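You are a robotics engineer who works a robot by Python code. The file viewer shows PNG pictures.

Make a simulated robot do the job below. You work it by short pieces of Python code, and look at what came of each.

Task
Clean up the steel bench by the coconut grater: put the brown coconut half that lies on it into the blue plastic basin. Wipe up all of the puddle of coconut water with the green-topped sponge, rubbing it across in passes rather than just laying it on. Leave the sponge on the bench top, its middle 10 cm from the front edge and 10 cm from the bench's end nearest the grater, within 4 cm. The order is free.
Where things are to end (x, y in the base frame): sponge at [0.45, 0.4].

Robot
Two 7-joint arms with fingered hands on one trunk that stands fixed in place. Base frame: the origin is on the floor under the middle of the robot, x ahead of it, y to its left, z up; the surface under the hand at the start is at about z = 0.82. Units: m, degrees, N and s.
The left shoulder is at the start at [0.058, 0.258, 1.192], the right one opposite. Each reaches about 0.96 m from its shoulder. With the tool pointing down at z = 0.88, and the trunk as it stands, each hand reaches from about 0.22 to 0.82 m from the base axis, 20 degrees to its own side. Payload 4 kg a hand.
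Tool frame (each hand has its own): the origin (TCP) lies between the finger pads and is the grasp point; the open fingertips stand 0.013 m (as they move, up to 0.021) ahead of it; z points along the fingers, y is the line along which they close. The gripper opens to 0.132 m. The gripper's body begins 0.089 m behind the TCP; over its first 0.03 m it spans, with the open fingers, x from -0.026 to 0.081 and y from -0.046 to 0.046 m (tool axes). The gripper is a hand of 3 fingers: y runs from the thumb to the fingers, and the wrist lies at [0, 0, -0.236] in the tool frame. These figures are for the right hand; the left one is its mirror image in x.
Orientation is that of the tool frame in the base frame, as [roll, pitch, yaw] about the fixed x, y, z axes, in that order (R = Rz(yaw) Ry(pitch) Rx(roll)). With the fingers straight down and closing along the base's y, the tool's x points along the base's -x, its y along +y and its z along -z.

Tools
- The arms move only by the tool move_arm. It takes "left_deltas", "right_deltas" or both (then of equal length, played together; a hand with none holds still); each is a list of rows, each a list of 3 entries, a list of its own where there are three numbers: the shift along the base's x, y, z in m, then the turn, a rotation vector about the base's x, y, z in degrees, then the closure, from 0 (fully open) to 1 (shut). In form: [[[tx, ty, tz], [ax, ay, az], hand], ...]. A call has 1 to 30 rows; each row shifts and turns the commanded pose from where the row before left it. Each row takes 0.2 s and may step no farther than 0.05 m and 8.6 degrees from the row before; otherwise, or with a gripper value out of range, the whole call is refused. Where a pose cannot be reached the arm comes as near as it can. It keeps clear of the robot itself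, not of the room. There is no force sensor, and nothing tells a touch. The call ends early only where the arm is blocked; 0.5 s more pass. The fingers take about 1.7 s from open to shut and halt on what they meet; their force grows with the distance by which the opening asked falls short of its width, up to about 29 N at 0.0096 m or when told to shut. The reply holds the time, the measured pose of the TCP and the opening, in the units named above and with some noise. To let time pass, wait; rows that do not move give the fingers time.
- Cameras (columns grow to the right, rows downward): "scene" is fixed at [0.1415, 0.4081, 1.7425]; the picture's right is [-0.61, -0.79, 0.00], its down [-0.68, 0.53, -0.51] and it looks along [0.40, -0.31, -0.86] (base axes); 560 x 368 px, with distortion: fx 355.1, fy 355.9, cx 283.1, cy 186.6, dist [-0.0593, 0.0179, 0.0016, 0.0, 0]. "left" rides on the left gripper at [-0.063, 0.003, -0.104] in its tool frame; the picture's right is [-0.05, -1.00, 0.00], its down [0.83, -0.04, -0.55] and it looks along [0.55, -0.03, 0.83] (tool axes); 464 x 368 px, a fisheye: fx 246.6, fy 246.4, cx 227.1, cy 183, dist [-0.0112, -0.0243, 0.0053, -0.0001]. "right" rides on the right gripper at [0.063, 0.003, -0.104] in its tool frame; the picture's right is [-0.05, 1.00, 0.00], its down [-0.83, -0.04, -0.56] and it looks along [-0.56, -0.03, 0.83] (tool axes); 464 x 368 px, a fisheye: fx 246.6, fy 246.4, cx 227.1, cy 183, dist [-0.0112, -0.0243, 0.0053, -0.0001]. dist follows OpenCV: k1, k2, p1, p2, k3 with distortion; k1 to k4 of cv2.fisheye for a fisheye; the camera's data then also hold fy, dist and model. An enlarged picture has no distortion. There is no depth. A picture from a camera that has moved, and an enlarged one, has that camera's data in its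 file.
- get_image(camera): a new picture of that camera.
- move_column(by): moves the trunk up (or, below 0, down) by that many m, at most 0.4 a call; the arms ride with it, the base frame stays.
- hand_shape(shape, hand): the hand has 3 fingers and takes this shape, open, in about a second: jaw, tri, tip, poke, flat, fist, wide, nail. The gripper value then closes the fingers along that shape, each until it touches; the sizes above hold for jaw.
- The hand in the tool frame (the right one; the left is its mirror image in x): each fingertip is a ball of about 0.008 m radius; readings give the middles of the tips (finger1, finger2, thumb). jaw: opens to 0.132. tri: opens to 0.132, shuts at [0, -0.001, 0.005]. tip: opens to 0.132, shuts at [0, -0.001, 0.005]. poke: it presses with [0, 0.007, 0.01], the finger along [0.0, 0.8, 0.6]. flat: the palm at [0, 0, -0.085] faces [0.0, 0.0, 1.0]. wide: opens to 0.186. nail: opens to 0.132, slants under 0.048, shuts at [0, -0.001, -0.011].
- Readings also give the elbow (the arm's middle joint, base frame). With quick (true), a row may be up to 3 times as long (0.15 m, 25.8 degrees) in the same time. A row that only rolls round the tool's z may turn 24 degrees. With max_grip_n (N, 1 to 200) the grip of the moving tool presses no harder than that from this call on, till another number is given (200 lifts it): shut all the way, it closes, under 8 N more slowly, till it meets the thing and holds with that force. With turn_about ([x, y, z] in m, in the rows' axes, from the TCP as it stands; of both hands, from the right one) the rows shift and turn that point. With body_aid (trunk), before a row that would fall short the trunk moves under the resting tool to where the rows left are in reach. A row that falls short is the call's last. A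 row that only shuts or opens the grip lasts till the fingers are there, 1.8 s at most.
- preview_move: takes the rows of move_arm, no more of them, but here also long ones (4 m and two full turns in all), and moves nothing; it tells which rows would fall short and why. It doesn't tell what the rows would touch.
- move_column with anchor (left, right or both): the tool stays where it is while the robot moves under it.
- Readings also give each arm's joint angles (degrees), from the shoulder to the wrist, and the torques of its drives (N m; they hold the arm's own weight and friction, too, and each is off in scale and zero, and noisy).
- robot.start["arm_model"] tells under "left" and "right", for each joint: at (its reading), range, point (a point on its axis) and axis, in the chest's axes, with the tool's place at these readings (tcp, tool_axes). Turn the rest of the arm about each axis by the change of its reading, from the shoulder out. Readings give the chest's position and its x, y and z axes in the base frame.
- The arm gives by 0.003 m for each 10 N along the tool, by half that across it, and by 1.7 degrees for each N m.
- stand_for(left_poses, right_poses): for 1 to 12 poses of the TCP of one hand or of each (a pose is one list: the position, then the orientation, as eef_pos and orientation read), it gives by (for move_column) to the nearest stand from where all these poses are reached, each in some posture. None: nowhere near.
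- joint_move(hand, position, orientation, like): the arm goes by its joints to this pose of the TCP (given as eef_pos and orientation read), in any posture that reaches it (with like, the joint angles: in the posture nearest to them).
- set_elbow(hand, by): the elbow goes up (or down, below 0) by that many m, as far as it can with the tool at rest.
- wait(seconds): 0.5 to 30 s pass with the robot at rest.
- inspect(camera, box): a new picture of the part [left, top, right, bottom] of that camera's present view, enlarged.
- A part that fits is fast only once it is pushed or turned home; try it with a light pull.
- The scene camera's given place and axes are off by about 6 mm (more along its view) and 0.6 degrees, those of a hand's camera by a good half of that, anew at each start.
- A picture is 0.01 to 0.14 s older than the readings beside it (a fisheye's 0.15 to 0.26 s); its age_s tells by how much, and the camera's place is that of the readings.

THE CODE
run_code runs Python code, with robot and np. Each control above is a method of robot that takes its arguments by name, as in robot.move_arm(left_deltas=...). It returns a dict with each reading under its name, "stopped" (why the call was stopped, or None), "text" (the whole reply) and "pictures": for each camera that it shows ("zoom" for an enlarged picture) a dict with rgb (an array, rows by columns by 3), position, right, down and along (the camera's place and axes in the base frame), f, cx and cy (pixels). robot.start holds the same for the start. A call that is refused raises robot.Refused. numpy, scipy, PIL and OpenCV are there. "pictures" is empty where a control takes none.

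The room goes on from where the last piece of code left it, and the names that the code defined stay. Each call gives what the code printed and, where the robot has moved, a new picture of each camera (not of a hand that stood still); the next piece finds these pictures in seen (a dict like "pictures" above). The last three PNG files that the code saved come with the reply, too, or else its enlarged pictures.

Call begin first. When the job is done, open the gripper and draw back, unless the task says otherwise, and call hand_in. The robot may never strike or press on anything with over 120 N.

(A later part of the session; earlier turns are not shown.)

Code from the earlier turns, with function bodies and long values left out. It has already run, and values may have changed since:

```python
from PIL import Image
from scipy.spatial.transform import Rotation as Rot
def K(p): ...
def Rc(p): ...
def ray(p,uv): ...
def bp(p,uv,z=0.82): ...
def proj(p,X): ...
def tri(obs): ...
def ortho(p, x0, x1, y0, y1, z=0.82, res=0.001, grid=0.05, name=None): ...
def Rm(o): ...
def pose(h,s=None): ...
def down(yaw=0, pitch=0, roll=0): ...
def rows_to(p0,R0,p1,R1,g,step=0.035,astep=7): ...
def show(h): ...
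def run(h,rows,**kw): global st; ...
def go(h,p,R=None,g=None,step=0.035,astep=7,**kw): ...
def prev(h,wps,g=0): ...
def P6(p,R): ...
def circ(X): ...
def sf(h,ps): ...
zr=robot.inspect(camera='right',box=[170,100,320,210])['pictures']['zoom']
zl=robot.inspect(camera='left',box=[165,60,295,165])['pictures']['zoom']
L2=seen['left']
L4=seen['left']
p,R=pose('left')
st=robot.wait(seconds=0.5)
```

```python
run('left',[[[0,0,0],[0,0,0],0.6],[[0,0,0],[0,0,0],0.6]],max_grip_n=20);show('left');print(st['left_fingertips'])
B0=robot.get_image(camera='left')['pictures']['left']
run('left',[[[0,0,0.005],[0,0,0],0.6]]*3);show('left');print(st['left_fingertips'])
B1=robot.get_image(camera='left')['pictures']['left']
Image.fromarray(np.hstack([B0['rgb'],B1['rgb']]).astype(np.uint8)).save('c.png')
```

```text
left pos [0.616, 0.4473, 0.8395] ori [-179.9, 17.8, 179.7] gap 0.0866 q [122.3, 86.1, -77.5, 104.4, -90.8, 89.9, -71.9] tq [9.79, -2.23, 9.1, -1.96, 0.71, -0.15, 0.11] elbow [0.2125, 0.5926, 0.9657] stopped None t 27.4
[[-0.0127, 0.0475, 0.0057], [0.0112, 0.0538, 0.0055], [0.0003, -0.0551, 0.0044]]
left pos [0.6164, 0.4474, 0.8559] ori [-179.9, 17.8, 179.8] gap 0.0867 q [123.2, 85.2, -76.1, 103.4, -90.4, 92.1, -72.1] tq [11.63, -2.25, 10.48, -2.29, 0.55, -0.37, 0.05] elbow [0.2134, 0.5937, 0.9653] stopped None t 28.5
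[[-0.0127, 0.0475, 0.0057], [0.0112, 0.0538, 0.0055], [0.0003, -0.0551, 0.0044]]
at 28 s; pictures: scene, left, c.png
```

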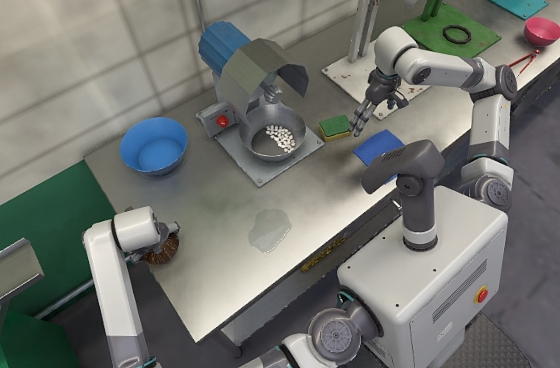

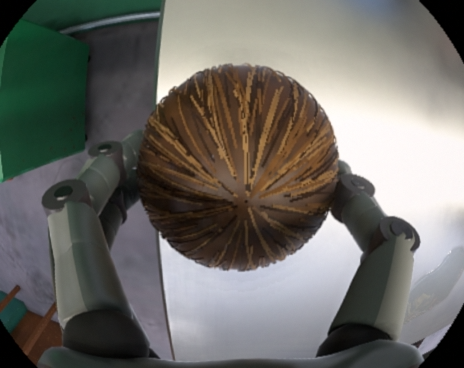

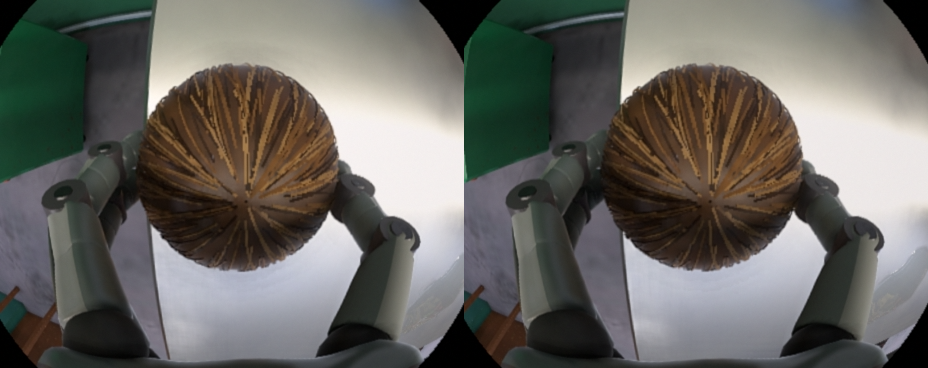

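```python
go('left',[0.63,0.38,0.875],step=0.012)
go('left',[0.68,0.33,0.945],step=0.018)
print(st['left_fingertips'])
assert st['left_finger_gap']>0.08
go('left',[0.885,0.306,0.945],down(0,18),step=0.02)
st=robot.wait(seconds=0.5);show('left')
```

```text
left pos [0.6288, 0.3794, 0.8737] ori [-179.9, 17.8, 179.8] gap 0.0866 q [126.7, 76.6, -77.4, 104.7, -90.7, 94.8, -62.3] tq [13.73, -1.77, 10.32, -3.14, 0.6, -0.39, 0.03] elbow [0.264, 0.5802, 0.9767] stopped None t 30.0
left pos [0.6816, 0.3294, 0.9455] ori [-179.9, 17.8, 179.8] gap 0.0864 q [135.0, 61.0, -78.0, 90.8, -90.0, 101.6, -60.2] tq [16.65, -3.5, 9.93, -3.56, 0.31, -0.39, 0.07] elbow [0.3401, 0.538, 1.0111] stopped None t 31.7
[[-0.0127, 0.0475, 0.0057], [0.0112, 0.0538, 0.0055], [0.0003, -0.0551, 0.0044]]
left pos [0.8845, 0.3091, 0.9445] ori [179.9, 18.1, -179.6] gap 0.0863 q [133.7, 27.2, -80.1, 34.3, -98.5, 93.5, -83.0] tq [25.23, -1.95, 6.5, -0.45, 0.76, -0.62, 0.1] elbow [0.4592, 0.3875, 1.0409] stopped None t 35.0
left pos [0.8846, 0.309, 0.9446] ori [179.9, 18.0, -179.7] gap 0.0863 q [133.7, 27.1, -80.1, 34.2, -98.5, 93.5, -83.0] tq [25.8, -2.53, 6.37, -0.01, 0.63, -0.39, 0.01] elbow [0.4604, 0.383, 1.0419] stopped None t 35.5
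at 36 s; pictures: scene, left
```

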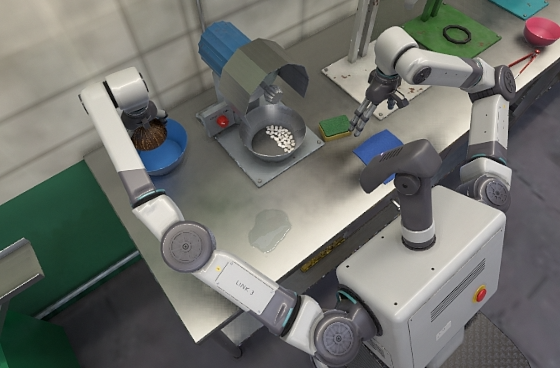

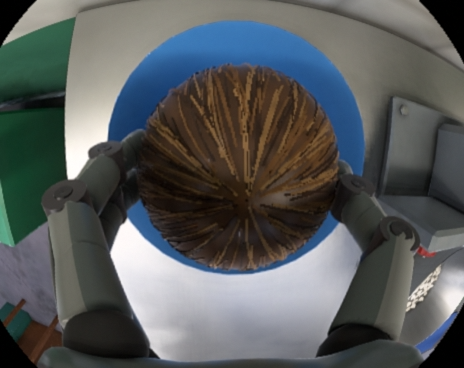

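```python
print(circ(bp(seen['left'],[(236,20),(364,140),(108,142),(236,274)],0.89)))
go('left',[0.885,0.306,0.87],down(0,18),step=0.015)
go('left',[0.885,0.306,0.848],down(0,18),step=0.006)
for i in range(2):
    run('left',[[[0,0,-0.0025],[0,0,0],0.6]]);show('left')
```

```text
(array([0.8853, 0.2978]), np.float64(0.10077602214111131), np.float64(0.00023123761887675976))
left pos [0.8847, 0.3034, 0.8698] ori [179.9, 17.9, 179.8] gap 0.0862 q [127.1, 31.7, -80.6, 43.6, -98.5, 88.2, -78.8] tq [25.89, -0.4, 7.53, -0.48, 0.65, -0.3, 0.01] elbow [0.46, 0.41, 1.0045] stopped None t 37.6
left pos [0.8848, 0.3066, 0.8477] ori [180.0, 18.0, 179.9] gap 0.0862 q [125.2, 33.1, -80.8, 45.6, -98.7, 86.4, -78.1] tq [25.27, -0.56, 7.69, -0.51, 0.69, -0.48, 0.16] elbow [0.4596, 0.4164, 0.9938] stopped None t 38.8
left pos [0.8861, 0.3068, 0.8449] ori [-180.0, 17.9, 179.8] gap 0.0862 q [125.0, 33.0, -80.8, 45.3, -98.7, 86.1, -78.2] tq [25.05, -1.54, 8.34, -0.56, 0.69, -0.47, -0.07] elbow [0.4585, 0.4162, 0.9939] stopped None t 39.3
left pos [0.8856, 0.3068, 0.8444] ori [179.9, 18.0, 179.7] gap 0.0862 q [124.8, 33.2, -80.8, 45.7, -98.7, 86.0, -78.1] tq [23.53, -1.11, 7.22, -0.8, 0.65, -0.18, 0.03] elbow [0.4552, 0.4178, 0.9947] stopped None t 39.8
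at 40 s; pictures: scene, left
```

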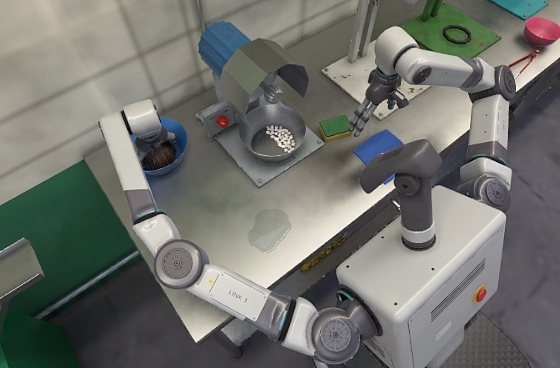

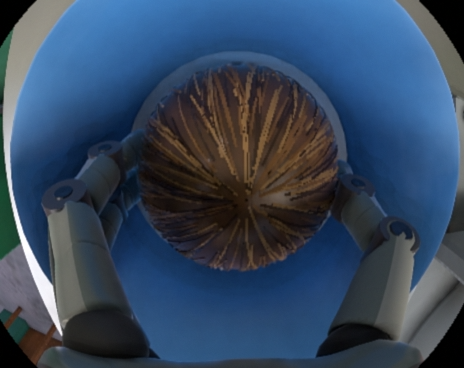

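```python
run('left',[[[0,0,0],[0,0,0],0.18]]);show('left');print(st['left_fingertips'])
run('left',[[[0,0,0.006],[0,0,0],0.18]]*3+[[[-0.002,0,0.02],[0,0,0],0.18]]*6);show('left')
```

```text
left pos [0.8869, 0.3068, 0.8431] ori [-180.0, 17.9, 179.8] gap 0.1089 q [124.8, 33.1, -80.8, 45.5, -98.7, 86.0, -78.2] tq [23.1, -0.03, 6.37, -1.23, 0.15, -0.02, 0.12] elbow [0.4575, 0.4184, 0.9903] stopped None t 41.5
[[-0.0116, 0.0612, 0.0059], [0.0118, 0.0617, 0.0058], [0.0004, -0.0619, 0.0034]]
left pos [0.8746, 0.3049, 0.9827] ori [-180.0, 17.9, 179.8] gap 0.1089 q [137.0, 25.6, -79.5, 31.8, -98.8, 96.9, -84.3] tq [24.29, -2.02, 5.27, 0.27, 0.37, -0.16, 0.22] elbow [0.4586, 0.3749, 1.0607] stopped None t 43.9
at 44 s; pictures: scene, left
```

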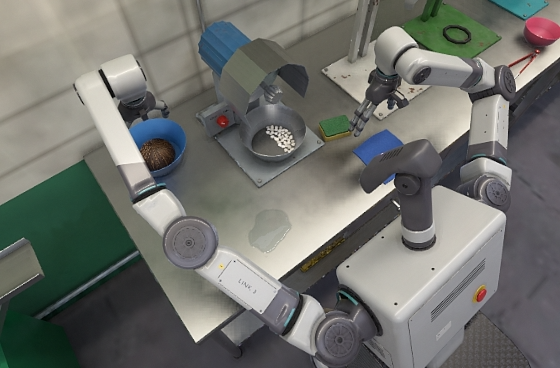

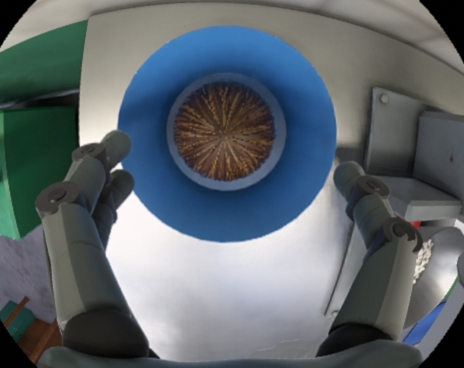

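```python
go('left',[0.62,0.45,0.98],down(0,10),g=0)
st=robot.move_column(by=0.1,anchor='both');show('left');show('right');print(st['chest position'],st['trunk travel left (down, up)'])
def tl(yaw,tilt): # tilt about the closing axis; fingertips lean toward tool -x for tilt>0
    return down(yaw)*Rot.from_euler('y',-tilt,degrees=True)
print(tl(90,20).as_matrix())
for t in (0,10,15,20,25):
    print(t,sf('right',[([0.62,-0.191,0.84],tl(71.5,t)),([0.48,0.3,0.84],tl(90,t)),([0.45,0.4,0.84],tl(90,t))]),
      sf('right',[([0.45,0.4,0.84],tl(110,t))]))
```

```text
left pos [0.6173, 0.4508, 0.979] ori [-179.9, 10.4, -179.9] gap 0.1321 q [134.8, 71.6, -72.8, 85.9, -89.2, 114.3, -75.0] tq [13.98, -4.73, 8.49, -2.79, 0.43, 0.01, 0.1] elbow [0.2831, 0.5703, 1.0044] stopped None t 46.3
left pos [0.6188, 0.4522, 0.9787] ori [-179.9, 10.1, -180.0] gap 0.1321 q [119.5, 72.1, -87.2, 85.7, -89.4, 95.7, -76.2] tq [15.08, -3.11, 9.55, -1.63, 0.64, 0.0, 0.07] elbow [0.2298, 0.5731, 1.1167] stopped None t 48.5
right pos [0.5193, -0.2227, 0.9583] ori [-179.9, -0.2, 180.0] gap 0.1322 q [114.1, 58.7, -79.1, 127.1, 104.2, -101.4, -19.8] tq [14.91, -1.43, 8.23, -3.29, -1.0, -0.03, 0.19] elbow [0.3039, -0.5314, 1.1168] stopped None t 48.5
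[0.0677, 0.0012, 1.0914] [-0.13, 0.331]
[[-0.     -1.     -0.    ]
 [-0.9397  0.      0.342 ]
 [-0.342   0.     -0.9397]]
0 by: None by: None
10 by: None by: None
15 by: None by: None
20 by: None by: None
25 by: None by: None
at 49 s; pictures: scene, left
```

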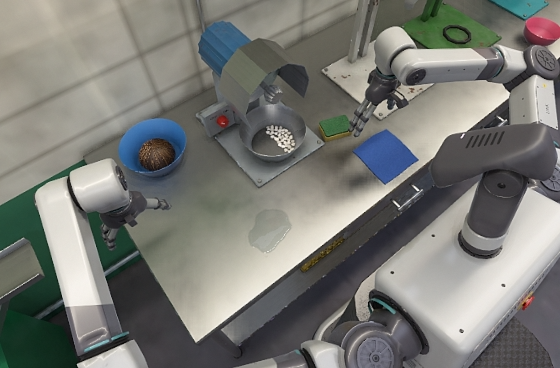

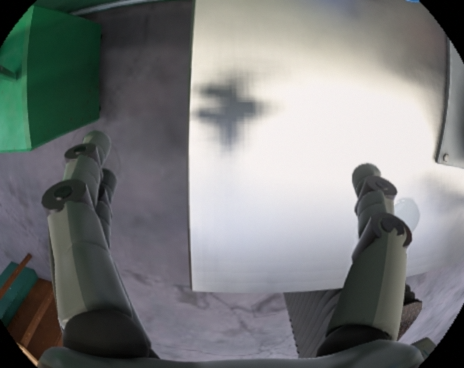

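```python
prev('left',[([0.47,-0.01,0.95],down()),([0.47,-0.01,0.84],down()),([0.44,0.3,0.84],down()),([0.52,0.3,0.84],down()),([0.52,0.05,0.84],down()),([0.45,0.4,0.84],down())])
prev('right',[([0.60,-0.2,0.94],down(71.5)),([0.62,-0.191,0.84],down(71.5)),([0.62,-0.191,0.9],down(71.5)),([0.47,-0.01,0.9],down()),([0.47,-0.01,0.84],down())])
go('right',[0.56,-0.215,0.95],down(71.5))
go('right',[0.61,-0.2,0.93],down(71.5),step=0.02)
```

```text
every row is in reach
left fingertips at the last pose, as now bent (base frame): [[0.462, 0.473, 0.834], [0.438, 0.473, 0.835], [0.45, 0.323, 0.836]]
every row is in reach
right fingertips at the last pose, as now bent (base frame): [[0.458, 0.065, 0.836], [0.482, 0.065, 0.836], [0.47, -0.084, 0.837]]
right pos [0.559, -0.2144, 0.9504] ori [179.6, -0.1, -108.4] gap 0.1322 q [110.4, 53.6, -77.5, 119.7, 100.4, -102.4, -94.1] tq [16.63, -0.3, 8.59, -3.04, -0.94, -0.13, 0.13] elbow [0.328, -0.5144, 1.1048] stopped None t 51.2
right pos [0.6095, -0.1969, 0.9288] ori [-180.0, 0.1, -108.7] gap 0.1322 q [108.0, 46.8, -79.2, 110.2, 95.2, -100.6, -97.4] tq [18.53, 0.42, 9.01, -2.19, -1.07, -0.02, 0.18] elbow [0.3561, -0.4857, 1.0954] stopped None t 52.1
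at 52 s; pictures: scene, right
```

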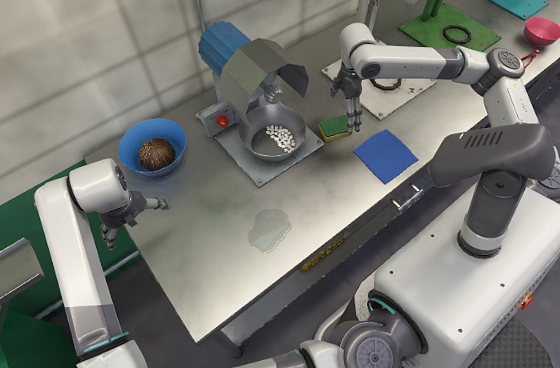

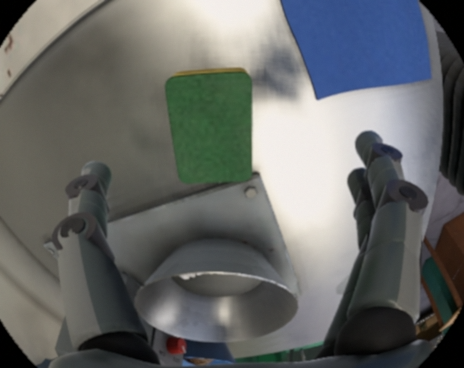

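```python
R3=seen['right'];p,R=pose('right')
print(proj(R3,p+R.apply(np.array(st['right_fingertips']))))
for z in (0.85,):
    X=bp(R3,[(164,77),(252,72),(252,181),(179,184)],z);print(X,X.mean(0),np.linalg.norm(X-np.roll(X,1,0),axis=1))
print(tri([(zr,(108,162)),(R3,(252,72))]),tri([(zr,(337,221)),(R3,(252,181))]),tri([(zr,(284,354)),(R3,(179,184))]),tri([(zr,(71,303)),(R3,(164,77))]))
print(tri([(zr,(385,222)),(R3,(251,192))]))
go('right',[0.62,-0.192,0.885],down(71.5),g=0.2,step=0.015)
```

```text
[[363.7719 144.2025]
 [355.8704 180.9276]
 [ 94.9047 175.6955]]
[[ 0.6394 -0.2468  0.85  ]
 [ 0.5784 -0.225   0.85  ]
 [ 0.6095 -0.1355  0.85  ]
 [ 0.6716 -0.1566  0.85  ]] [ 0.6247 -0.191   0.85  ] [0.0957 0.0648 0.0948 0.0655]
(array([ 0.5776, -0.2249,  0.8441]), [0.0009586827547860281, 0.0009586827547860006]) (array([ 0.6088, -0.1334,  0.8441]), [0.0019850149588432108, 0.0019850149588432195]) (array([ 0.674 , -0.1537,  0.8441]), [0.0003523100660148249, 0.00035231006601492697]) (array([ 0.6398, -0.2474,  0.8466]), [0.0009127258838815711, 0.0009127258838815841])
(array([ 0.6169, -0.1098,  0.8286]), [0.0007626791479905717, 0.0007626791479905504])
right pos [0.6218, -0.1944, 0.8875] ori [-179.9, 0.2, -108.7] gap 0.1031 q [105.1, 45.9, -82.2, 108.6, 91.3, -96.5, -98.6] tq [18.85, 0.34, 8.91, -2.14, -1.02, -0.02, 0.12] elbow [0.3606, -0.4786, 1.0827] stopped None t 53.5
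at 54 s; pictures: scene, right
```

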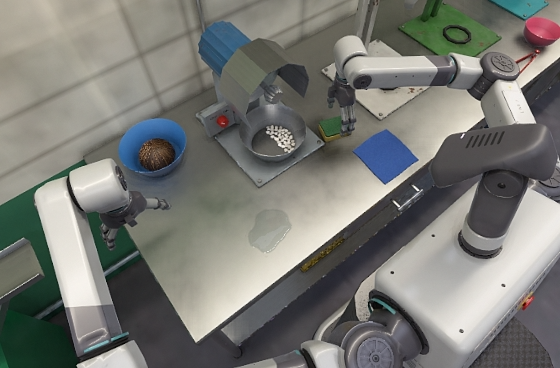

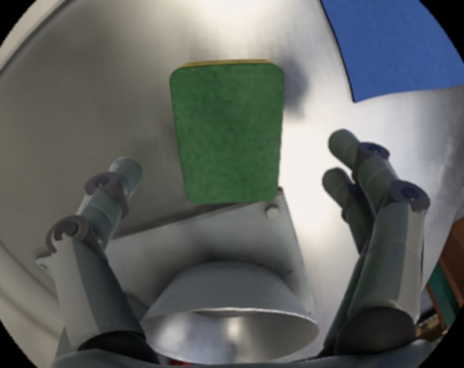

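```python
go('right',[0.623,-0.191,0.840],down(71.3),step=0.012)
run('right',[[[0,0,0],[0,0,0],0.7]],max_grip_n=12);st=robot.wait(seconds=0.5);show('right');print(st['right_fingertips'])
run('right',[[[0,-0.001,0.01],[0,0,0],0.7]]*4);show('right')
```

```text
right pos [0.6233, -0.1909, 0.84] ori [-180.0, 0.0, -108.7] gap 0.1043 q [100.8, 45.6, -84.2, 108.6, 86.9, -92.9, -98.6] tq [18.97, 0.07, 9.18, -0.95, -1.1, -0.05, 0.17] elbow [0.3596, -0.4781, 1.0634] stopped None t 54.7
right pos [0.6231, -0.1907, 0.8402] ori [-180.0, 0.0, -108.7] gap 0.0381 q [100.8, 45.6, -84.2, 108.7, 86.9, -92.9, -98.6] tq [19.02, 0.33, 9.23, -1.25, -1.01, -0.11, 0.12] elbow [0.3596, -0.4781, 1.0634] stopped None t 57.1
[[0.0116, 0.022, 0.0045], [-0.0124, 0.0234, 0.0049], [-0.0003, -0.0319, 0.0033]]
right pos [0.624, -0.1968, 0.8782] ori [-180.0, 0.0, -108.7] gap 0.0395 q [104.0, 45.9, -82.7, 108.3, 90.4, -95.8, -99.1] tq [19.63, -0.21, 9.7, -1.84, -0.95, -0.17, 0.11] elbow [0.3578, -0.4782, 1.0812] stopped None t 58.4
at 58 s; pictures: scene, right
```

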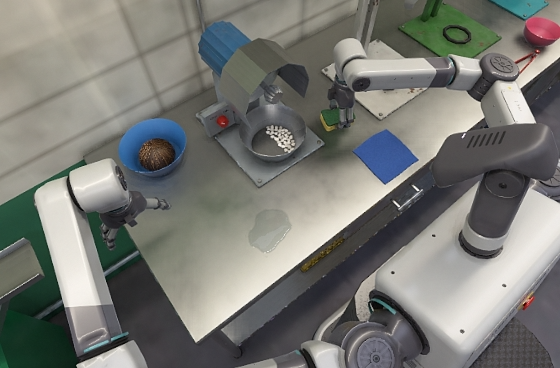

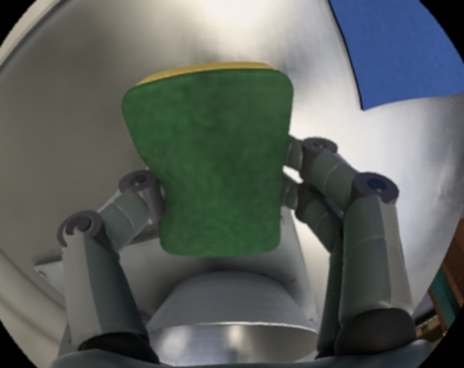

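```python
go('right',[0.52,-0.16,0.89],down(60),step=0.025)
go('right',[0.475,-0.02,0.88],down(0),step=0.025)
go('right',[0.475,-0.02,0.841],down(0),step=0.008)
run('right',[[[0,0,0],[0,0,0],0.5]]);run('right',[[[0,0,0],[0,0,0],0.2]]);show('right')
go('right',[0.475,-0.02,0.93],down(0),step=0.02)
```

```text
right pos [0.517, -0.1577, 0.8899] ori [-179.7, 0.0, -120.0] gap 0.0411 q [104.8, 50.5, -81.0, 128.5, 94.0, -96.7, -71.8] tq [15.58, 0.06, 8.52, -2.37, -0.94, -0.23, 0.12] elbow [0.3412, -0.4997, 1.0807] stopped None t 59.9
right pos [0.4751, -0.0208, 0.8809] ori [179.8, -0.2, -179.8] gap 0.0404 q [106.6, 30.4, -84.0, 125.8, 93.9, -94.5, 5.3] tq [16.83, -0.13, 8.48, -2.39, -1.0, 0.0, 0.13] elbow [0.4103, -0.4033, 1.0881] stopped None t 62.3
right pos [0.4752, -0.0192, 0.8425] ori [-179.8, -0.1, -179.6] gap 0.0405 q [103.4, 30.1, -87.6, 125.8, 88.5, -92.3, 5.4] tq [17.72, 0.28, 8.6, -1.09, -1.0, -0.01, 0.14] elbow [0.4115, -0.4025, 1.0672] stopped None t 63.8
right pos [0.4755, -0.0191, 0.8423] ori [-179.9, -0.1, -179.6] gap 0.1045 q [103.3, 30.1, -87.6, 125.8, 88.4, -92.2, 5.4] tq [17.3, 0.03, 8.49, -1.38, -1.04, -0.07, 0.14] elbow [0.4119, -0.3991, 1.0654] stopped None t 66.3
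right pos [0.4793, -0.0214, 0.9287] ori [179.7, 0.2, 179.9] gap 0.1045 q [109.9, 29.5, -79.4, 123.9, 99.4, -98.1, 5.6] tq [17.73, -0.25, 8.45, -3.23, -0.91, -0.18, 0.09] elbow [0.41, -0.3986, 1.106] stopped None t 67.8
at 68 s; pictures: scene, right
```

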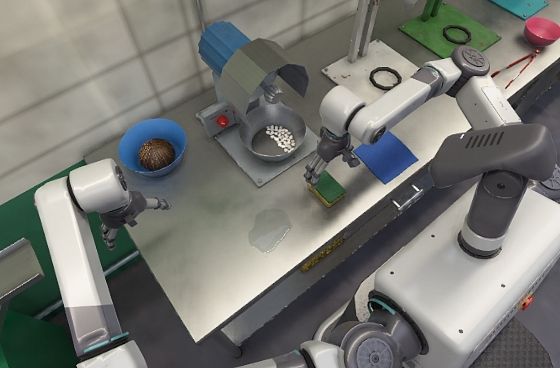

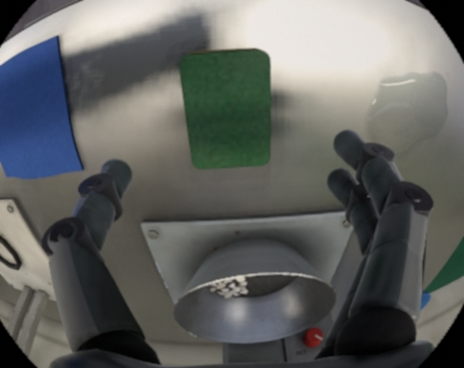

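```python
R4=seen['right']
X=bp(R4,[(178,55),(270,47),(271,166),(193,170)],0.849);print(X,X.mean(0),np.linalg.norm(X-np.roll(X,1,0),axis=1))
go('right',[0.48,-0.30,0.98],down(80),g=0)
go('left',[0.53,0.185,0.97],down(0),g=0.2)
st=robot.wait(seconds=0.5)
L5=robot.get_image(camera='left')['pictures']['left']
ortho(L5,0.33,0.63,-0.1,0.4,res=0.0005,name='o1.png');
```

```text
[[ 0.4249 -0.0503  0.849 ]
 [ 0.4227  0.0165  0.849 ]
 [ 0.5232  0.0183  0.849 ]
 [ 0.5234 -0.0498  0.849 ]] [ 0.4736 -0.0163  0.849 ] [0.0985 0.0668 0.1006 0.0681]
right pos [0.4789, -0.2998, 0.9813] ori [-179.7, -0.2, -100.5] gap 0.1319 q [109.6, 72.5, -67.5, 133.3, 108.3, -107.6, -105.9] tq [11.67, -0.01, 6.73, -3.52, -1.01, -0.08, 0.16] elbow [0.2312, -0.5747, 1.0988] stopped None t 70.6
left pos [0.5297, 0.1838, 0.971] ori [179.7, 0.0, -179.6] gap 0.1034 q [117.3, 50.2, -85.8, 102.9, -80.1, 100.9, -35.7] tq [16.32, -1.55, 9.72, -3.05, 0.74, -0.02, 0.01] elbow [0.3374, 0.4992, 1.1379] stopped None t 72.9
at 73 s; pictures: scene, right, left, o1.png
```

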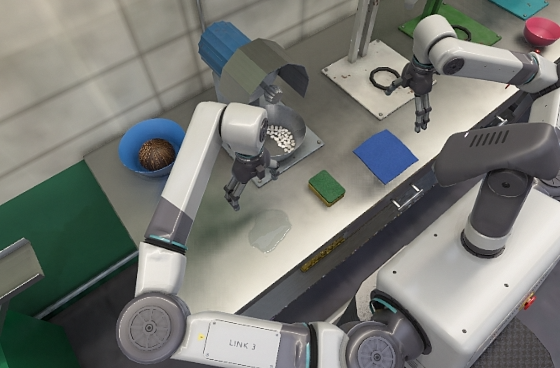

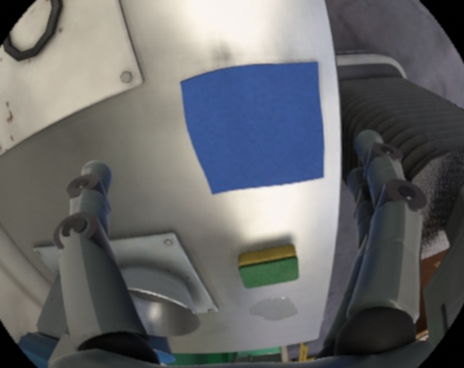

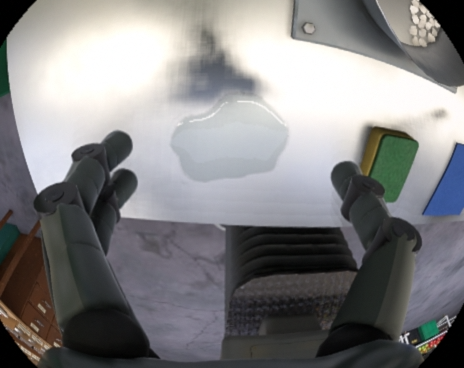

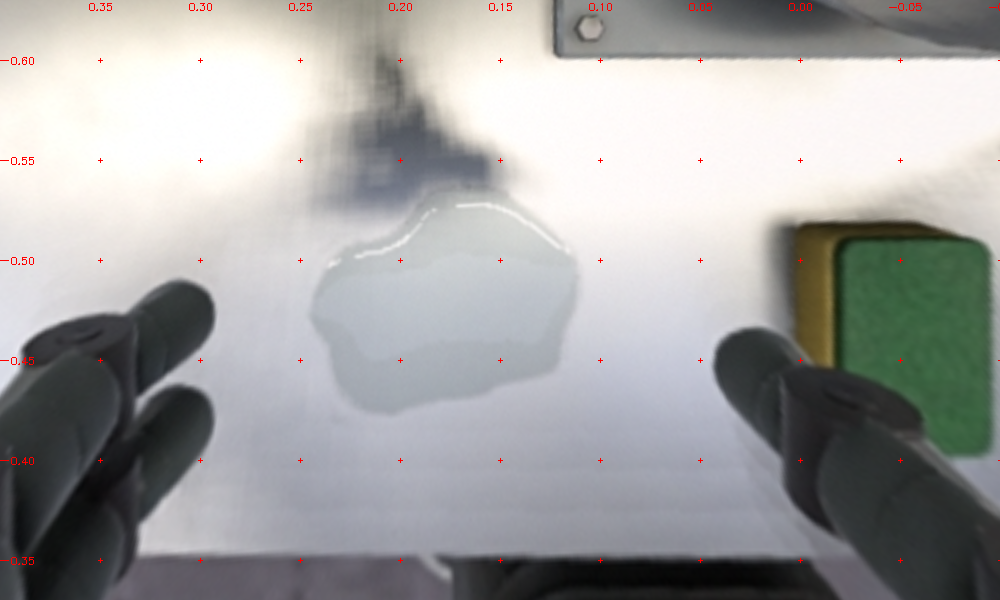

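```python
go('left',[0.474,-0.019,0.92],down(0))
go('left',[0.474,-0.019,0.88],down(0),step=0.015)
L6=robot.get_image(camera='left')['pictures']['left']
ortho(L6,0.38,0.58,-0.12,0.1,z=0.849,res=0.0004,grid=0.02,name='o1.png');
```

```text
left pos [0.475, -0.0185, 0.9156] ori [180.0, 0.0, 179.9] gap 0.1035 q [115.0, 21.6, -89.6, 99.1, -81.2, 92.2, -12.4] tq [18.12, 1.1, 8.88, -2.9, 0.6, 0.08, 0.05] elbow [0.4235, 0.3528, 1.1362] stopped None t 75.8
left pos [0.474, -0.0179, 0.8812] ori [180.0, 0.0, 179.9] gap 0.1035 q [112.3, 21.7, -91.6, 100.2, -84.2, 89.6, -11.8] tq [18.53, 0.49, 9.05, -2.34, 0.58, -0.02, 0.06] elbow [0.4278, 0.3534, 1.1184] stopped None t 76.8
at 77 s; pictures: scene, left, o1.png
```

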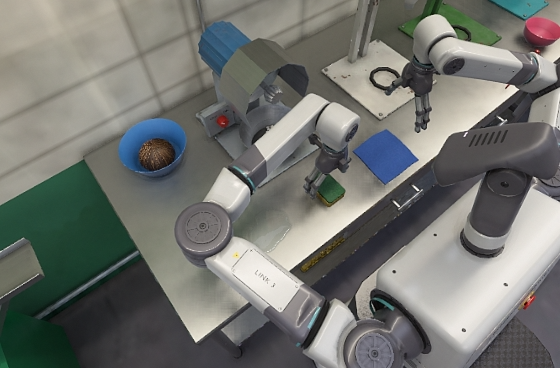

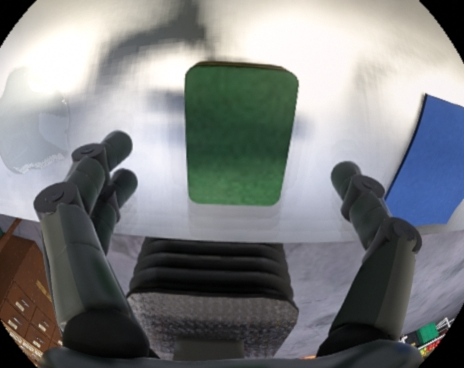

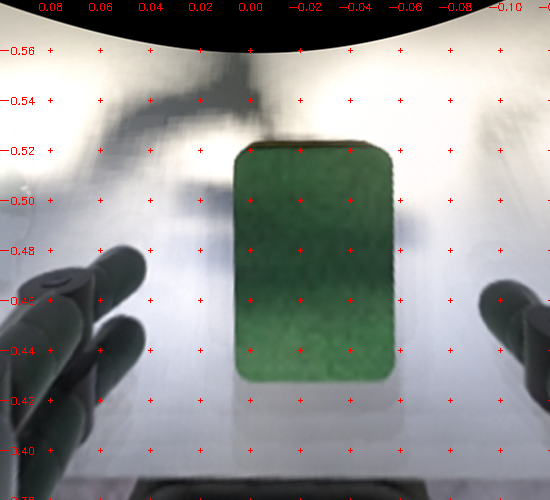

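```python
go('left',[0.474,-0.019,0.841],down(0),step=0.012)
run('left',[[[0,0,0],[0,0,0],0.65]],max_grip_n=12);st=robot.wait(seconds=0.5);show('left');print(st['left_fingertips'])
run('left',[[[0,0,0.008],[0,0,0],0.65]]*3);show('left')
zr2=robot.inspect(camera='right',box=[215,215,335,335])
```

```text
left pos [0.4728, -0.0196, 0.8419] ori [180.0, 0.0, 179.9] gap 0.1035 q [109.3, 21.5, -93.9, 100.2, -87.5, 86.7, -11.6] tq [18.73, -0.61, 10.04, -2.44, 0.57, 0.04, 0.01] elbow [0.427, 0.3525, 1.0995] stopped None t 77.9
left pos [0.4729, -0.0199, 0.8419] ori [180.0, 0.0, 179.9] gap 0.0444 q [109.3, 21.5, -93.9, 100.1, -87.5, 86.7, -11.6] tq [18.86, -0.07, 10.13, -1.35, 0.58, 0.05, 0.08] elbow [0.427, 0.3525, 1.0995] stopped None t 80.3
[[-0.0125, 0.0257, 0.0057], [0.012, 0.0259, 0.0052], [0.0005, -0.0361, 0.0041]]
left pos [0.4739, -0.0174, 0.8658] ori [180.0, 0.0, 179.9] gap 0.0472 q [110.9, 21.8, -92.3, 100.3, -85.7, 88.6, -11.7] tq [18.88, 0.0, 9.6, -2.79, 0.63, 0.18, 0.05] elbow [0.4282, 0.355, 1.1116] stopped None t 81.4
at 81 s; pictures: scene, left, 140_zoom.png
```

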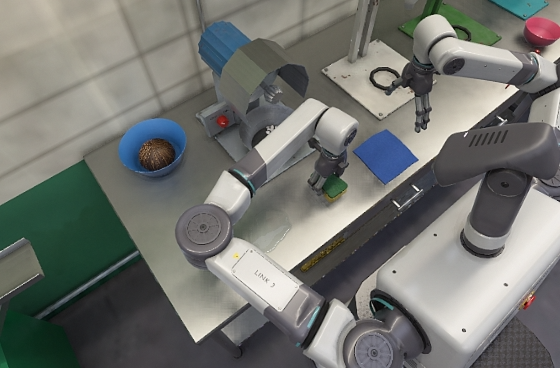

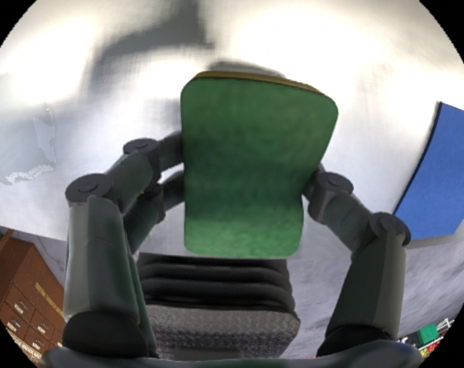

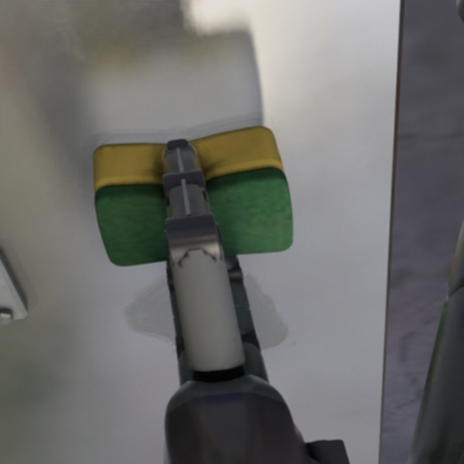

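```python
cmd=np.array([0.4735,-0.019,0.8415+0.024]);G=0.65
def mv(pts,step=0.012):
    global cmd
    rows=[]
    for q in pts:
        q=np.array(q,float);d=q-cmd;n=max(1,int(np.ceil(np.linalg.norm(d)/step)))
        rows+=[[(d/n).tolist(),[0,0,0],G] for _ in range(n)];cmd=q
    run('left',rows);print('cmd',cmd,end=' ');show('left');print(st['left_fingertips'])
mv([[0.478,0.06,0.8655]],0.025)
mv([[0.478,0.06,0.8415]],0.008)
mv([[0.478,0.06,0.8375]],0.002)
mv([[0.478,0.16,0.8375]],0.01)
zr2=robot.inspect(camera='right',box=[225,250,325,350])
```

```text
cmd [0.478  0.06   0.8655] left pos [0.4776, 0.0605, 0.864] ori [-179.9, 0.1, 179.9] gap 0.046 q [112.1, 35.0, -93.2, 108.4, -85.5, 88.5, -16.9] tq [17.24, -0.89, 8.68, -1.92, 0.7, 0.16, 0.07] elbow [0.398, 0.4269, 1.1114] stopped None t 82.7
[[-0.0116, 0.0265, 0.0058], [0.0122, 0.0274, 0.0052], [-0.0001, -0.0368, 0.004]]
cmd [0.478  0.06   0.8415] left pos [0.4774, 0.0598, 0.8414] ori [180.0, 0.1, 179.9] gap 0.0461 q [110.3, 34.9, -94.5, 108.3, -87.6, 86.8, -16.9] tq [17.28, 0.03, 9.06, -1.19, 0.48, -0.02, 0.15] elbow [0.4016, 0.431, 1.1021] stopped None t 84.0
[[-0.0117, 0.0282, 0.0057], [0.0125, 0.0278, 0.0053], [0.0, -0.0379, 0.0049]]
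cmd [0.478  0.06   0.8375] left pos [0.4795, 0.0594, 0.8386] ori [180.0, 0.0, 179.9] gap 0.0467 q [110.0, 34.7, -94.6, 108.0, -87.9, 86.6, -17.0] tq [16.59, -0.67, 8.16, -2.0, 0.24, -0.13, 0.07] elbow [0.3962, 0.4255, 1.0984] stopped None t 85.0
[[-0.0112, 0.0269, 0.0064], [0.0117, 0.029, 0.0042], [0.0, -0.0379, 0.0049]]
cmd [0.478  0.16   0.8375] left pos [0.4781, 0.1601, 0.8379] ori [-179.9, 0.0, 179.9] gap 0.046 q [109.9, 52.4, -95.2, 115.3, -88.8, 86.9, -27.3] tq [13.96, -0.69, 7.78, -1.73, 0.28, 0.34, 0.02] elbow [0.3344, 0.508, 1.0973] stopped None t 87.5
[[-0.0123, 0.0268, 0.0056], [0.0125, 0.0257, 0.0056], [0.0002, -0.0373, 0.0047]]
at 87 s; pictures: scene, left, 146_zoom.png
```

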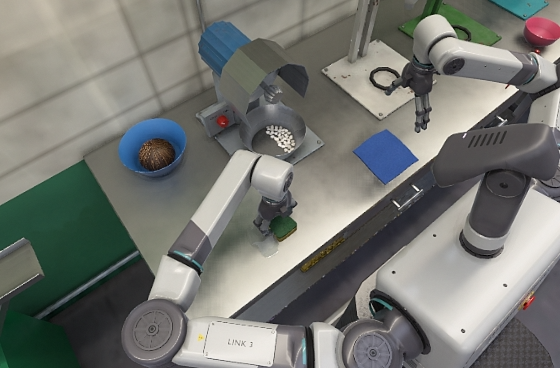

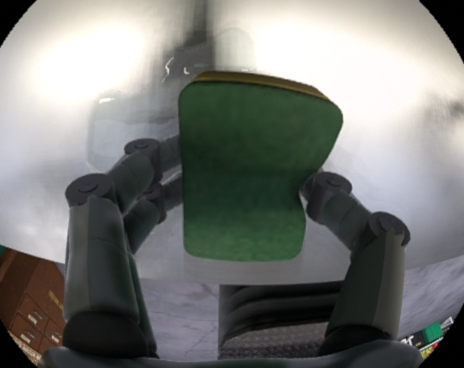

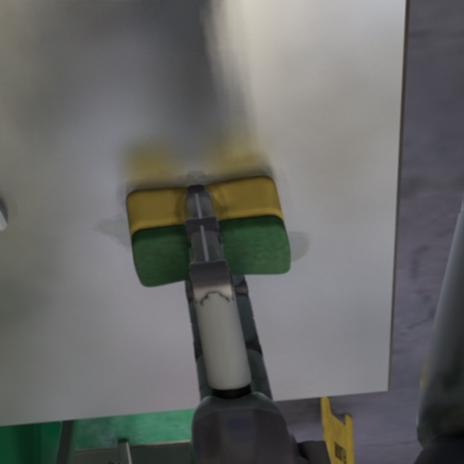

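```python
Z=0.8375
mv([[0.478,0.30,Z]],0.012)
mv([[0.51,0.30,Z],[0.51,0.07,Z]],0.012)
mv([[0.447,0.07,Z],[0.447,0.30,Z]],0.012)
mv([[0.447,0.30,0.86]],0.008)
mv([[0.47,0.36,0.90]],0.025)
zz=robot.inspect(camera='scene',box=[215,175,335,275])
```

```text
cmd [0.478  0.3    0.8375] left pos [0.478, 0.3015, 0.8371] ori [-179.8, 0.0, 179.9] gap 0.0456 q [109.4, 74.6, -94.8, 116.9, -89.9, 88.0, -47.9] tq [10.7, -0.43, 8.18, -2.13, 0.16, 0.39, 0.05] elbow [0.2176, 0.5766, 1.0878] stopped None t 90.3
[[-0.0119, 0.0263, 0.0067], [0.0125, 0.0277, 0.0066], [0.0002, -0.0373, 0.0047]]
cmd [0.51   0.07   0.8375] left pos [0.5105, 0.0704, 0.8372] ori [179.9, -0.1, 179.9] gap 0.0464 q [109.5, 35.2, -94.5, 103.3, -88.0, 86.9, -22.1] tq [16.55, -0.63, 8.99, -1.12, 0.5, -0.42, 0.11] elbow [0.3974, 0.4314, 1.0969] stopped None t 95.4
[[-0.0115, 0.0283, 0.0063], [0.0116, 0.0277, 0.0062], [0.0002, -0.0373, 0.0047]]
cmd [0.447  0.3    0.8375] left pos [0.4465, 0.3006, 0.8394] ori [-179.9, -0.1, 179.9] gap 0.0465 q [112.1, 78.6, -96.8, 123.0, -89.5, 88.4, -45.8] tq [10.54, -1.28, 7.96, -1.58, 0.38, 0.34, 0.08] elbow [0.1988, 0.5852, 1.085] stopped None t 101.1
[[-0.0123, 0.0261, 0.0065], [0.012, 0.0266, 0.005], [0.0008, -0.038, 0.0056]]
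cmd [0.447 0.3   0.86 ] left pos [0.4473, 0.3013, 0.8602] ori [-179.9, -0.1, 179.9] gap 0.0465 q [113.4, 78.7, -94.8, 122.9, -87.6, 91.1, -46.0] tq [11.27, -2.38, 9.01, -2.23, 0.72, 0.1, 0.11] elbow [0.1989, 0.586, 1.0942] stopped None t 102.1
[[-0.0123, 0.0261, 0.0065], [0.0124, 0.0277, 0.0058], [0.0008, -0.038, 0.0056]]
cmd [0.47 0.36 0.9 ] left pos [0.47, 0.3612, 0.901] ori [-179.9, -0.1, 179.9] gap 0.0465 q [115.4, 82.7, -90.8, 115.6, -85.3, 96.9, -56.9] tq [11.43, -3.39, 9.51, -2.0, 0.63, 0.08, 0.13] elbow [0.1758, 0.5909, 1.0901] stopped None t 103.9
[[-0.0123, 0.0261, 0.0065], [0.0124, 0.0277, 0.0058], [0.0008, -0.038, 0.0056]]
at 104 s; pictures: scene, left, 153_zoom.png
```

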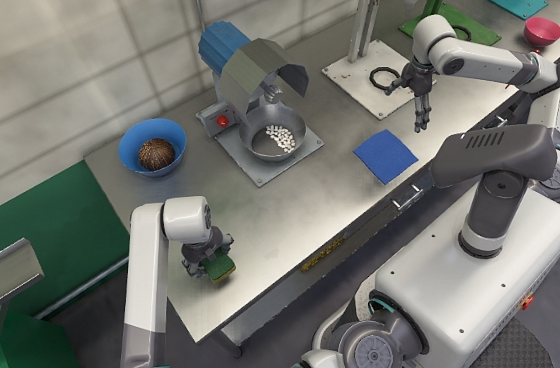

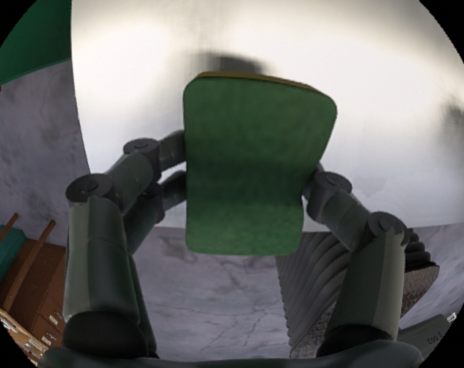

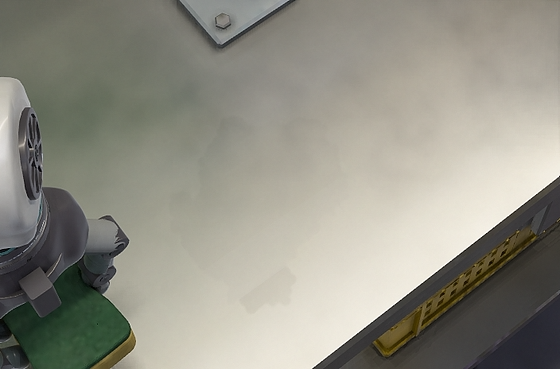

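```python
from scipy import ndimage as ndi
def enh(p,name,gain=10):
    im=ortho(p,0.36,0.60,0.02,0.36,res=0.0005,grid=0).astype(float).mean(2)
    d=ndi.gaussian_filter(im,2)-ndi.gaussian_filter(im,30)
    o=np.clip(128+gain*d,0,255).astype(np.uint8)
    Image.fromarray(o).save(name);return o
e0=enh(zz['pictures']['zoom'],'e0.png',20)
mv([[0.432,0.30,0.86]],0.025);mv([[0.432,0.30,0.837]],0.006)
Z=0.837
mv([[0.432,0.07,Z],[0.455,0.07,Z],[0.455,0.30,Z]],0.012)
mv([[0.48,0.30,Z],[0.48,0.07,Z],[0.51,0.07,Z],[0.51,0.30,Z]],0.012)
mv([[0.51,0.30,0.86]],0.008)
mv([[0.47,0.38,0.90]],0.025)
zz=robot.inspect(camera='scene',box=[215,175,335,275])
e1=enh(zz['pictures']['zoom'],'e1.png',20)
Image.fromarray(zz['pictures']['zoom']['rgb']).save('z.png')
```

```text
cmd [0.432 0.3   0.86 ] left pos [0.432, 0.2985, 0.8599] ori [-180.0, -0.1, 179.9] gap 0.0465 q [114.8, 80.1, -96.4, 125.5, -87.6, 90.8, -44.8] tq [10.38, -1.66, 8.56, -2.63, 0.72, 0.03, 0.06] elbow [0.1883, 0.5912, 1.0917] stopped None t 105.3
[[-0.0123, 0.0261, 0.0065], [0.0124, 0.0277, 0.0058], [0.0008, -0.038, 0.0056]]
cmd [0.432 0.3   0.837] left pos [0.4328, 0.3002, 0.8398] ori [-179.9, 0.0, 179.9] gap 0.0467 q [112.5, 80.2, -97.4, 125.5, -89.8, 88.4, -44.9] tq [9.52, -2.68, 7.78, -2.12, 0.37, -0.25, 0.05] elbow [0.1916, 0.5859, 1.0876] stopped None t 106.3
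[[-0.0123, 0.0261, 0.0065], [0.0124, 0.0277, 0.0058], [0.0008, -0.038, 0.0056]]
cmd [0.455 0.3   0.837] left pos [0.455, 0.3005, 0.8372] ori [-179.8, 0.0, 179.9] gap 0.0466 q [111.0, 77.5, -96.0, 121.4, -89.8, 88.1, -46.2] tq [9.96, -0.98, 7.57, -2.18, -0.05, 0.33, 0.15] elbow [0.2067, 0.5808, 1.0848] stopped None t 115.7
[[-0.012, 0.0262, 0.0053], [0.0124, 0.0256, 0.0051], [0.0001, -0.0377, 0.0037]]
cmd [0.51  0.3   0.837] left pos [0.5085, 0.3011, 0.8377] ori [-179.8, -0.1, 179.9] gap 0.0465 q [112.8, 70.7, -98.0, 111.2, -88.6, 87.3, -49.7] tq [11.67, -1.02, 7.77, -2.16, 0.05, 0.37, 0.11] elbow [0.243, 0.5662, 1.0909] stopped None t 125.9
[[-0.0115, 0.0258, 0.0053], [0.0117, 0.0258, 0.0059], [-0.0002, -0.0394, 0.005]]
cmd [0.51 0.3  0.86] left pos [0.5091, 0.3007, 0.8588] ori [-179.9, -0.1, 179.9] gap 0.0466 q [114.2, 70.7, -96.4, 111.2, -87.2, 89.9, -49.8] tq [14.02, -1.04, 9.82, -2.37, 0.71, 0.02, 0.12] elbow [0.244, 0.569, 1.0947] stopped None t 126.8
[[-0.0114, 0.0265, 0.0059], [0.0127, 0.027, 0.006], [0.0002, -0.0376, 0.004]]
cmd [0.47 0.38 0.9 ] left pos [0.4668, 0.3778, 0.8985] ori [-179.9, -0.1, 179.9] gap 0.0466 q [116.6, 85.3, -92.1, 115.2, -85.7, 96.9, -59.9] tq [10.95, -3.16, 9.19, -2.1, 0.63, 0.19, 0.1] elbow [0.1604, 0.5951, 1.0898] stopped None t 128.1
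[[-0.0114, 0.0265, 0.0059], [0.0127, 0.027, 0.006], [0.0002, -0.0376, 0.004]]
at 128 s; pictures: scene, left, e0.png, e1.png, z.png
```

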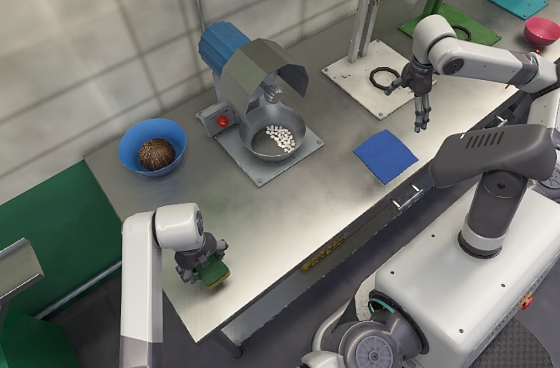

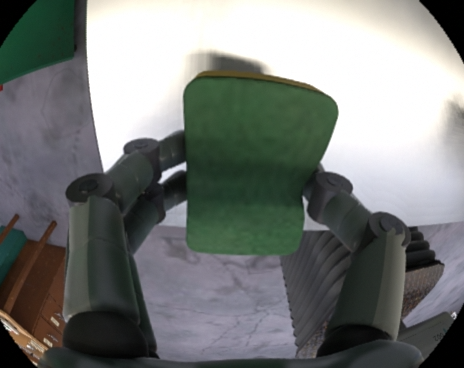

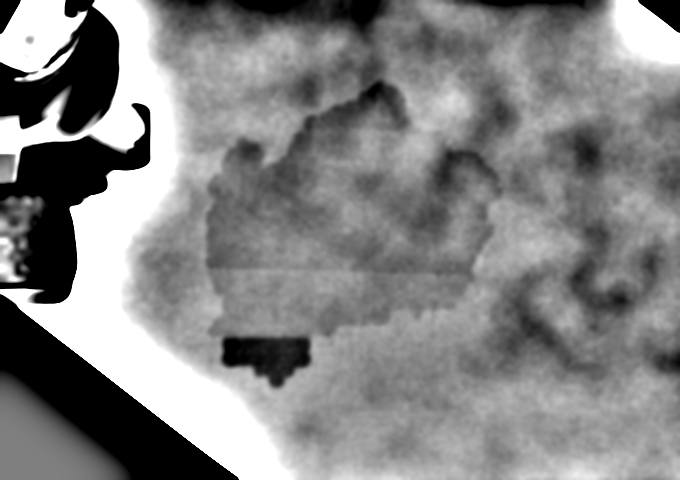

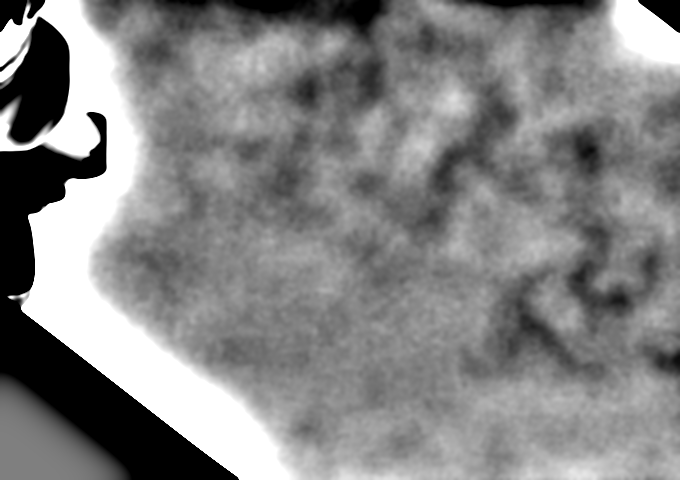

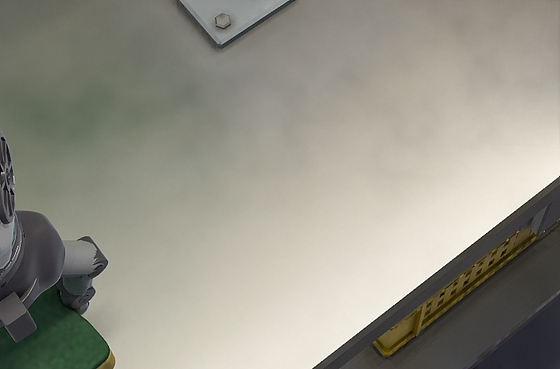

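```python
mv([[0.525,0.30,0.86]],0.025);mv([[0.525,0.30,Z]],0.006)
mv([[0.525,0.09,Z],[0.49,0.07,Z],[0.49,0.30,Z]],0.014)
mv([[0.455,0.30,Z],[0.455,0.07,Z],[0.425,0.07,Z],[0.425,0.30,Z]],0.014)
mv([[0.425,0.30,0.86]],0.008)
mv([[0.45,0.402,0.88]],0.025)
zz=robot.inspect(camera='scene',box=[215,175,335,275])
e2=enh(zz['pictures']['zoom'],'e2.png',20)
Image.fromarray(zz['pictures']['zoom']['rgb']).save('z.png')
```

```text
cmd [0.525 0.3   0.86 ] left pos [0.5241, 0.3002, 0.8607] ori [-180.0, -0.2, 180.0] gap 0.0466 q [116.0, 68.7, -98.1, 108.5, -86.5, 89.7, -50.5] tq [14.43, -2.15, 9.56, -1.85, 0.6, -0.03, 0.1] elbow [0.2551, 0.5606, 1.0992] stopped None t 129.6
[[-0.0114, 0.0265, 0.0059], [0.0127, 0.027, 0.006], [0.0002, -0.0376, 0.004]]
cmd [0.525 0.3   0.837] left pos [0.5242, 0.2994, 0.8384] ori [-180.0, 0.0, 179.9] gap 0.0466 q [113.8, 68.7, -98.7, 108.5, -88.2, 87.2, -50.5] tq [11.82, -2.3, 8.7, -1.87, 0.45, -0.02, 0.09] elbow [0.255, 0.5641, 1.0919] stopped None t 130.8
[[-0.0114, 0.0265, 0.0059], [0.0127, 0.027, 0.006], [0.0002, -0.0376, 0.004]]
cmd [0.49  0.3   0.837] left pos [0.4908, 0.2997, 0.8377] ori [-179.7, 0.0, 179.8] gap 0.0465 q [109.7, 72.6, -95.2, 114.5, -89.6, 87.8, -48.3] tq [11.88, 0.07, 7.88, -2.31, -0.02, 0.37, 0.02] elbow [0.2331, 0.5744, 1.0876] stopped None t 138.6
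[[-0.0114, 0.0265, 0.0059], [0.0127, 0.027, 0.006], [0.0002, -0.0386, 0.0046]]
cmd [0.425 0.3   0.837] left pos [0.4256, 0.2975, 0.8376] ori [-179.6, 0.0, 179.8] gap 0.0466 q [110.4, 81.1, -95.4, 126.8, -90.1, 88.3, -44.4] tq [8.61, -0.96, 7.02, -1.92, 0.13, 0.44, 0.06] elbow [0.1852, 0.5881, 1.0859] stopped None t 147.5
[[-0.0114, 0.0265, 0.0059], [0.0127, 0.027, 0.006], [0.0002, -0.0389, 0.0048]]
cmd [0.425 0.3   0.86 ] left pos [0.4249, 0.3011, 0.8591] ori [-179.9, 0.0, 179.9] gap 0.0466 q [111.8, 81.4, -93.3, 126.8, -88.0, 91.2, -44.7] tq [10.64, -1.85, 8.23, -1.62, 0.68, 0.08, 0.11] elbow [0.1812, 0.5881, 1.089] stopped None t 148.6
[[-0.0114, 0.0265, 0.0059], [0.0127, 0.027, 0.006], [0.0002, -0.0389, 0.0048]]
cmd [0.45  0.402 0.88 ] left pos [0.4507, 0.4019, 0.8782] ori [-179.8, -0.1, 179.9] gap 0.0466 q [111.1, 90.5, -89.5, 117.0, -87.4, 94.8, -63.5] tq [9.23, -2.37, 9.54, -1.87, 0.55, 0.1, 0.16] elbow [0.1305, 0.5969, 1.0833] stopped None t 150.1
[[-0.0114, 0.0265, 0.0059], [0.0116, 0.0286, 0.0065], [0.0002, -0.0389, 0.0048]]
at 150 s; pictures: scene, left, e2.png, z.png
```

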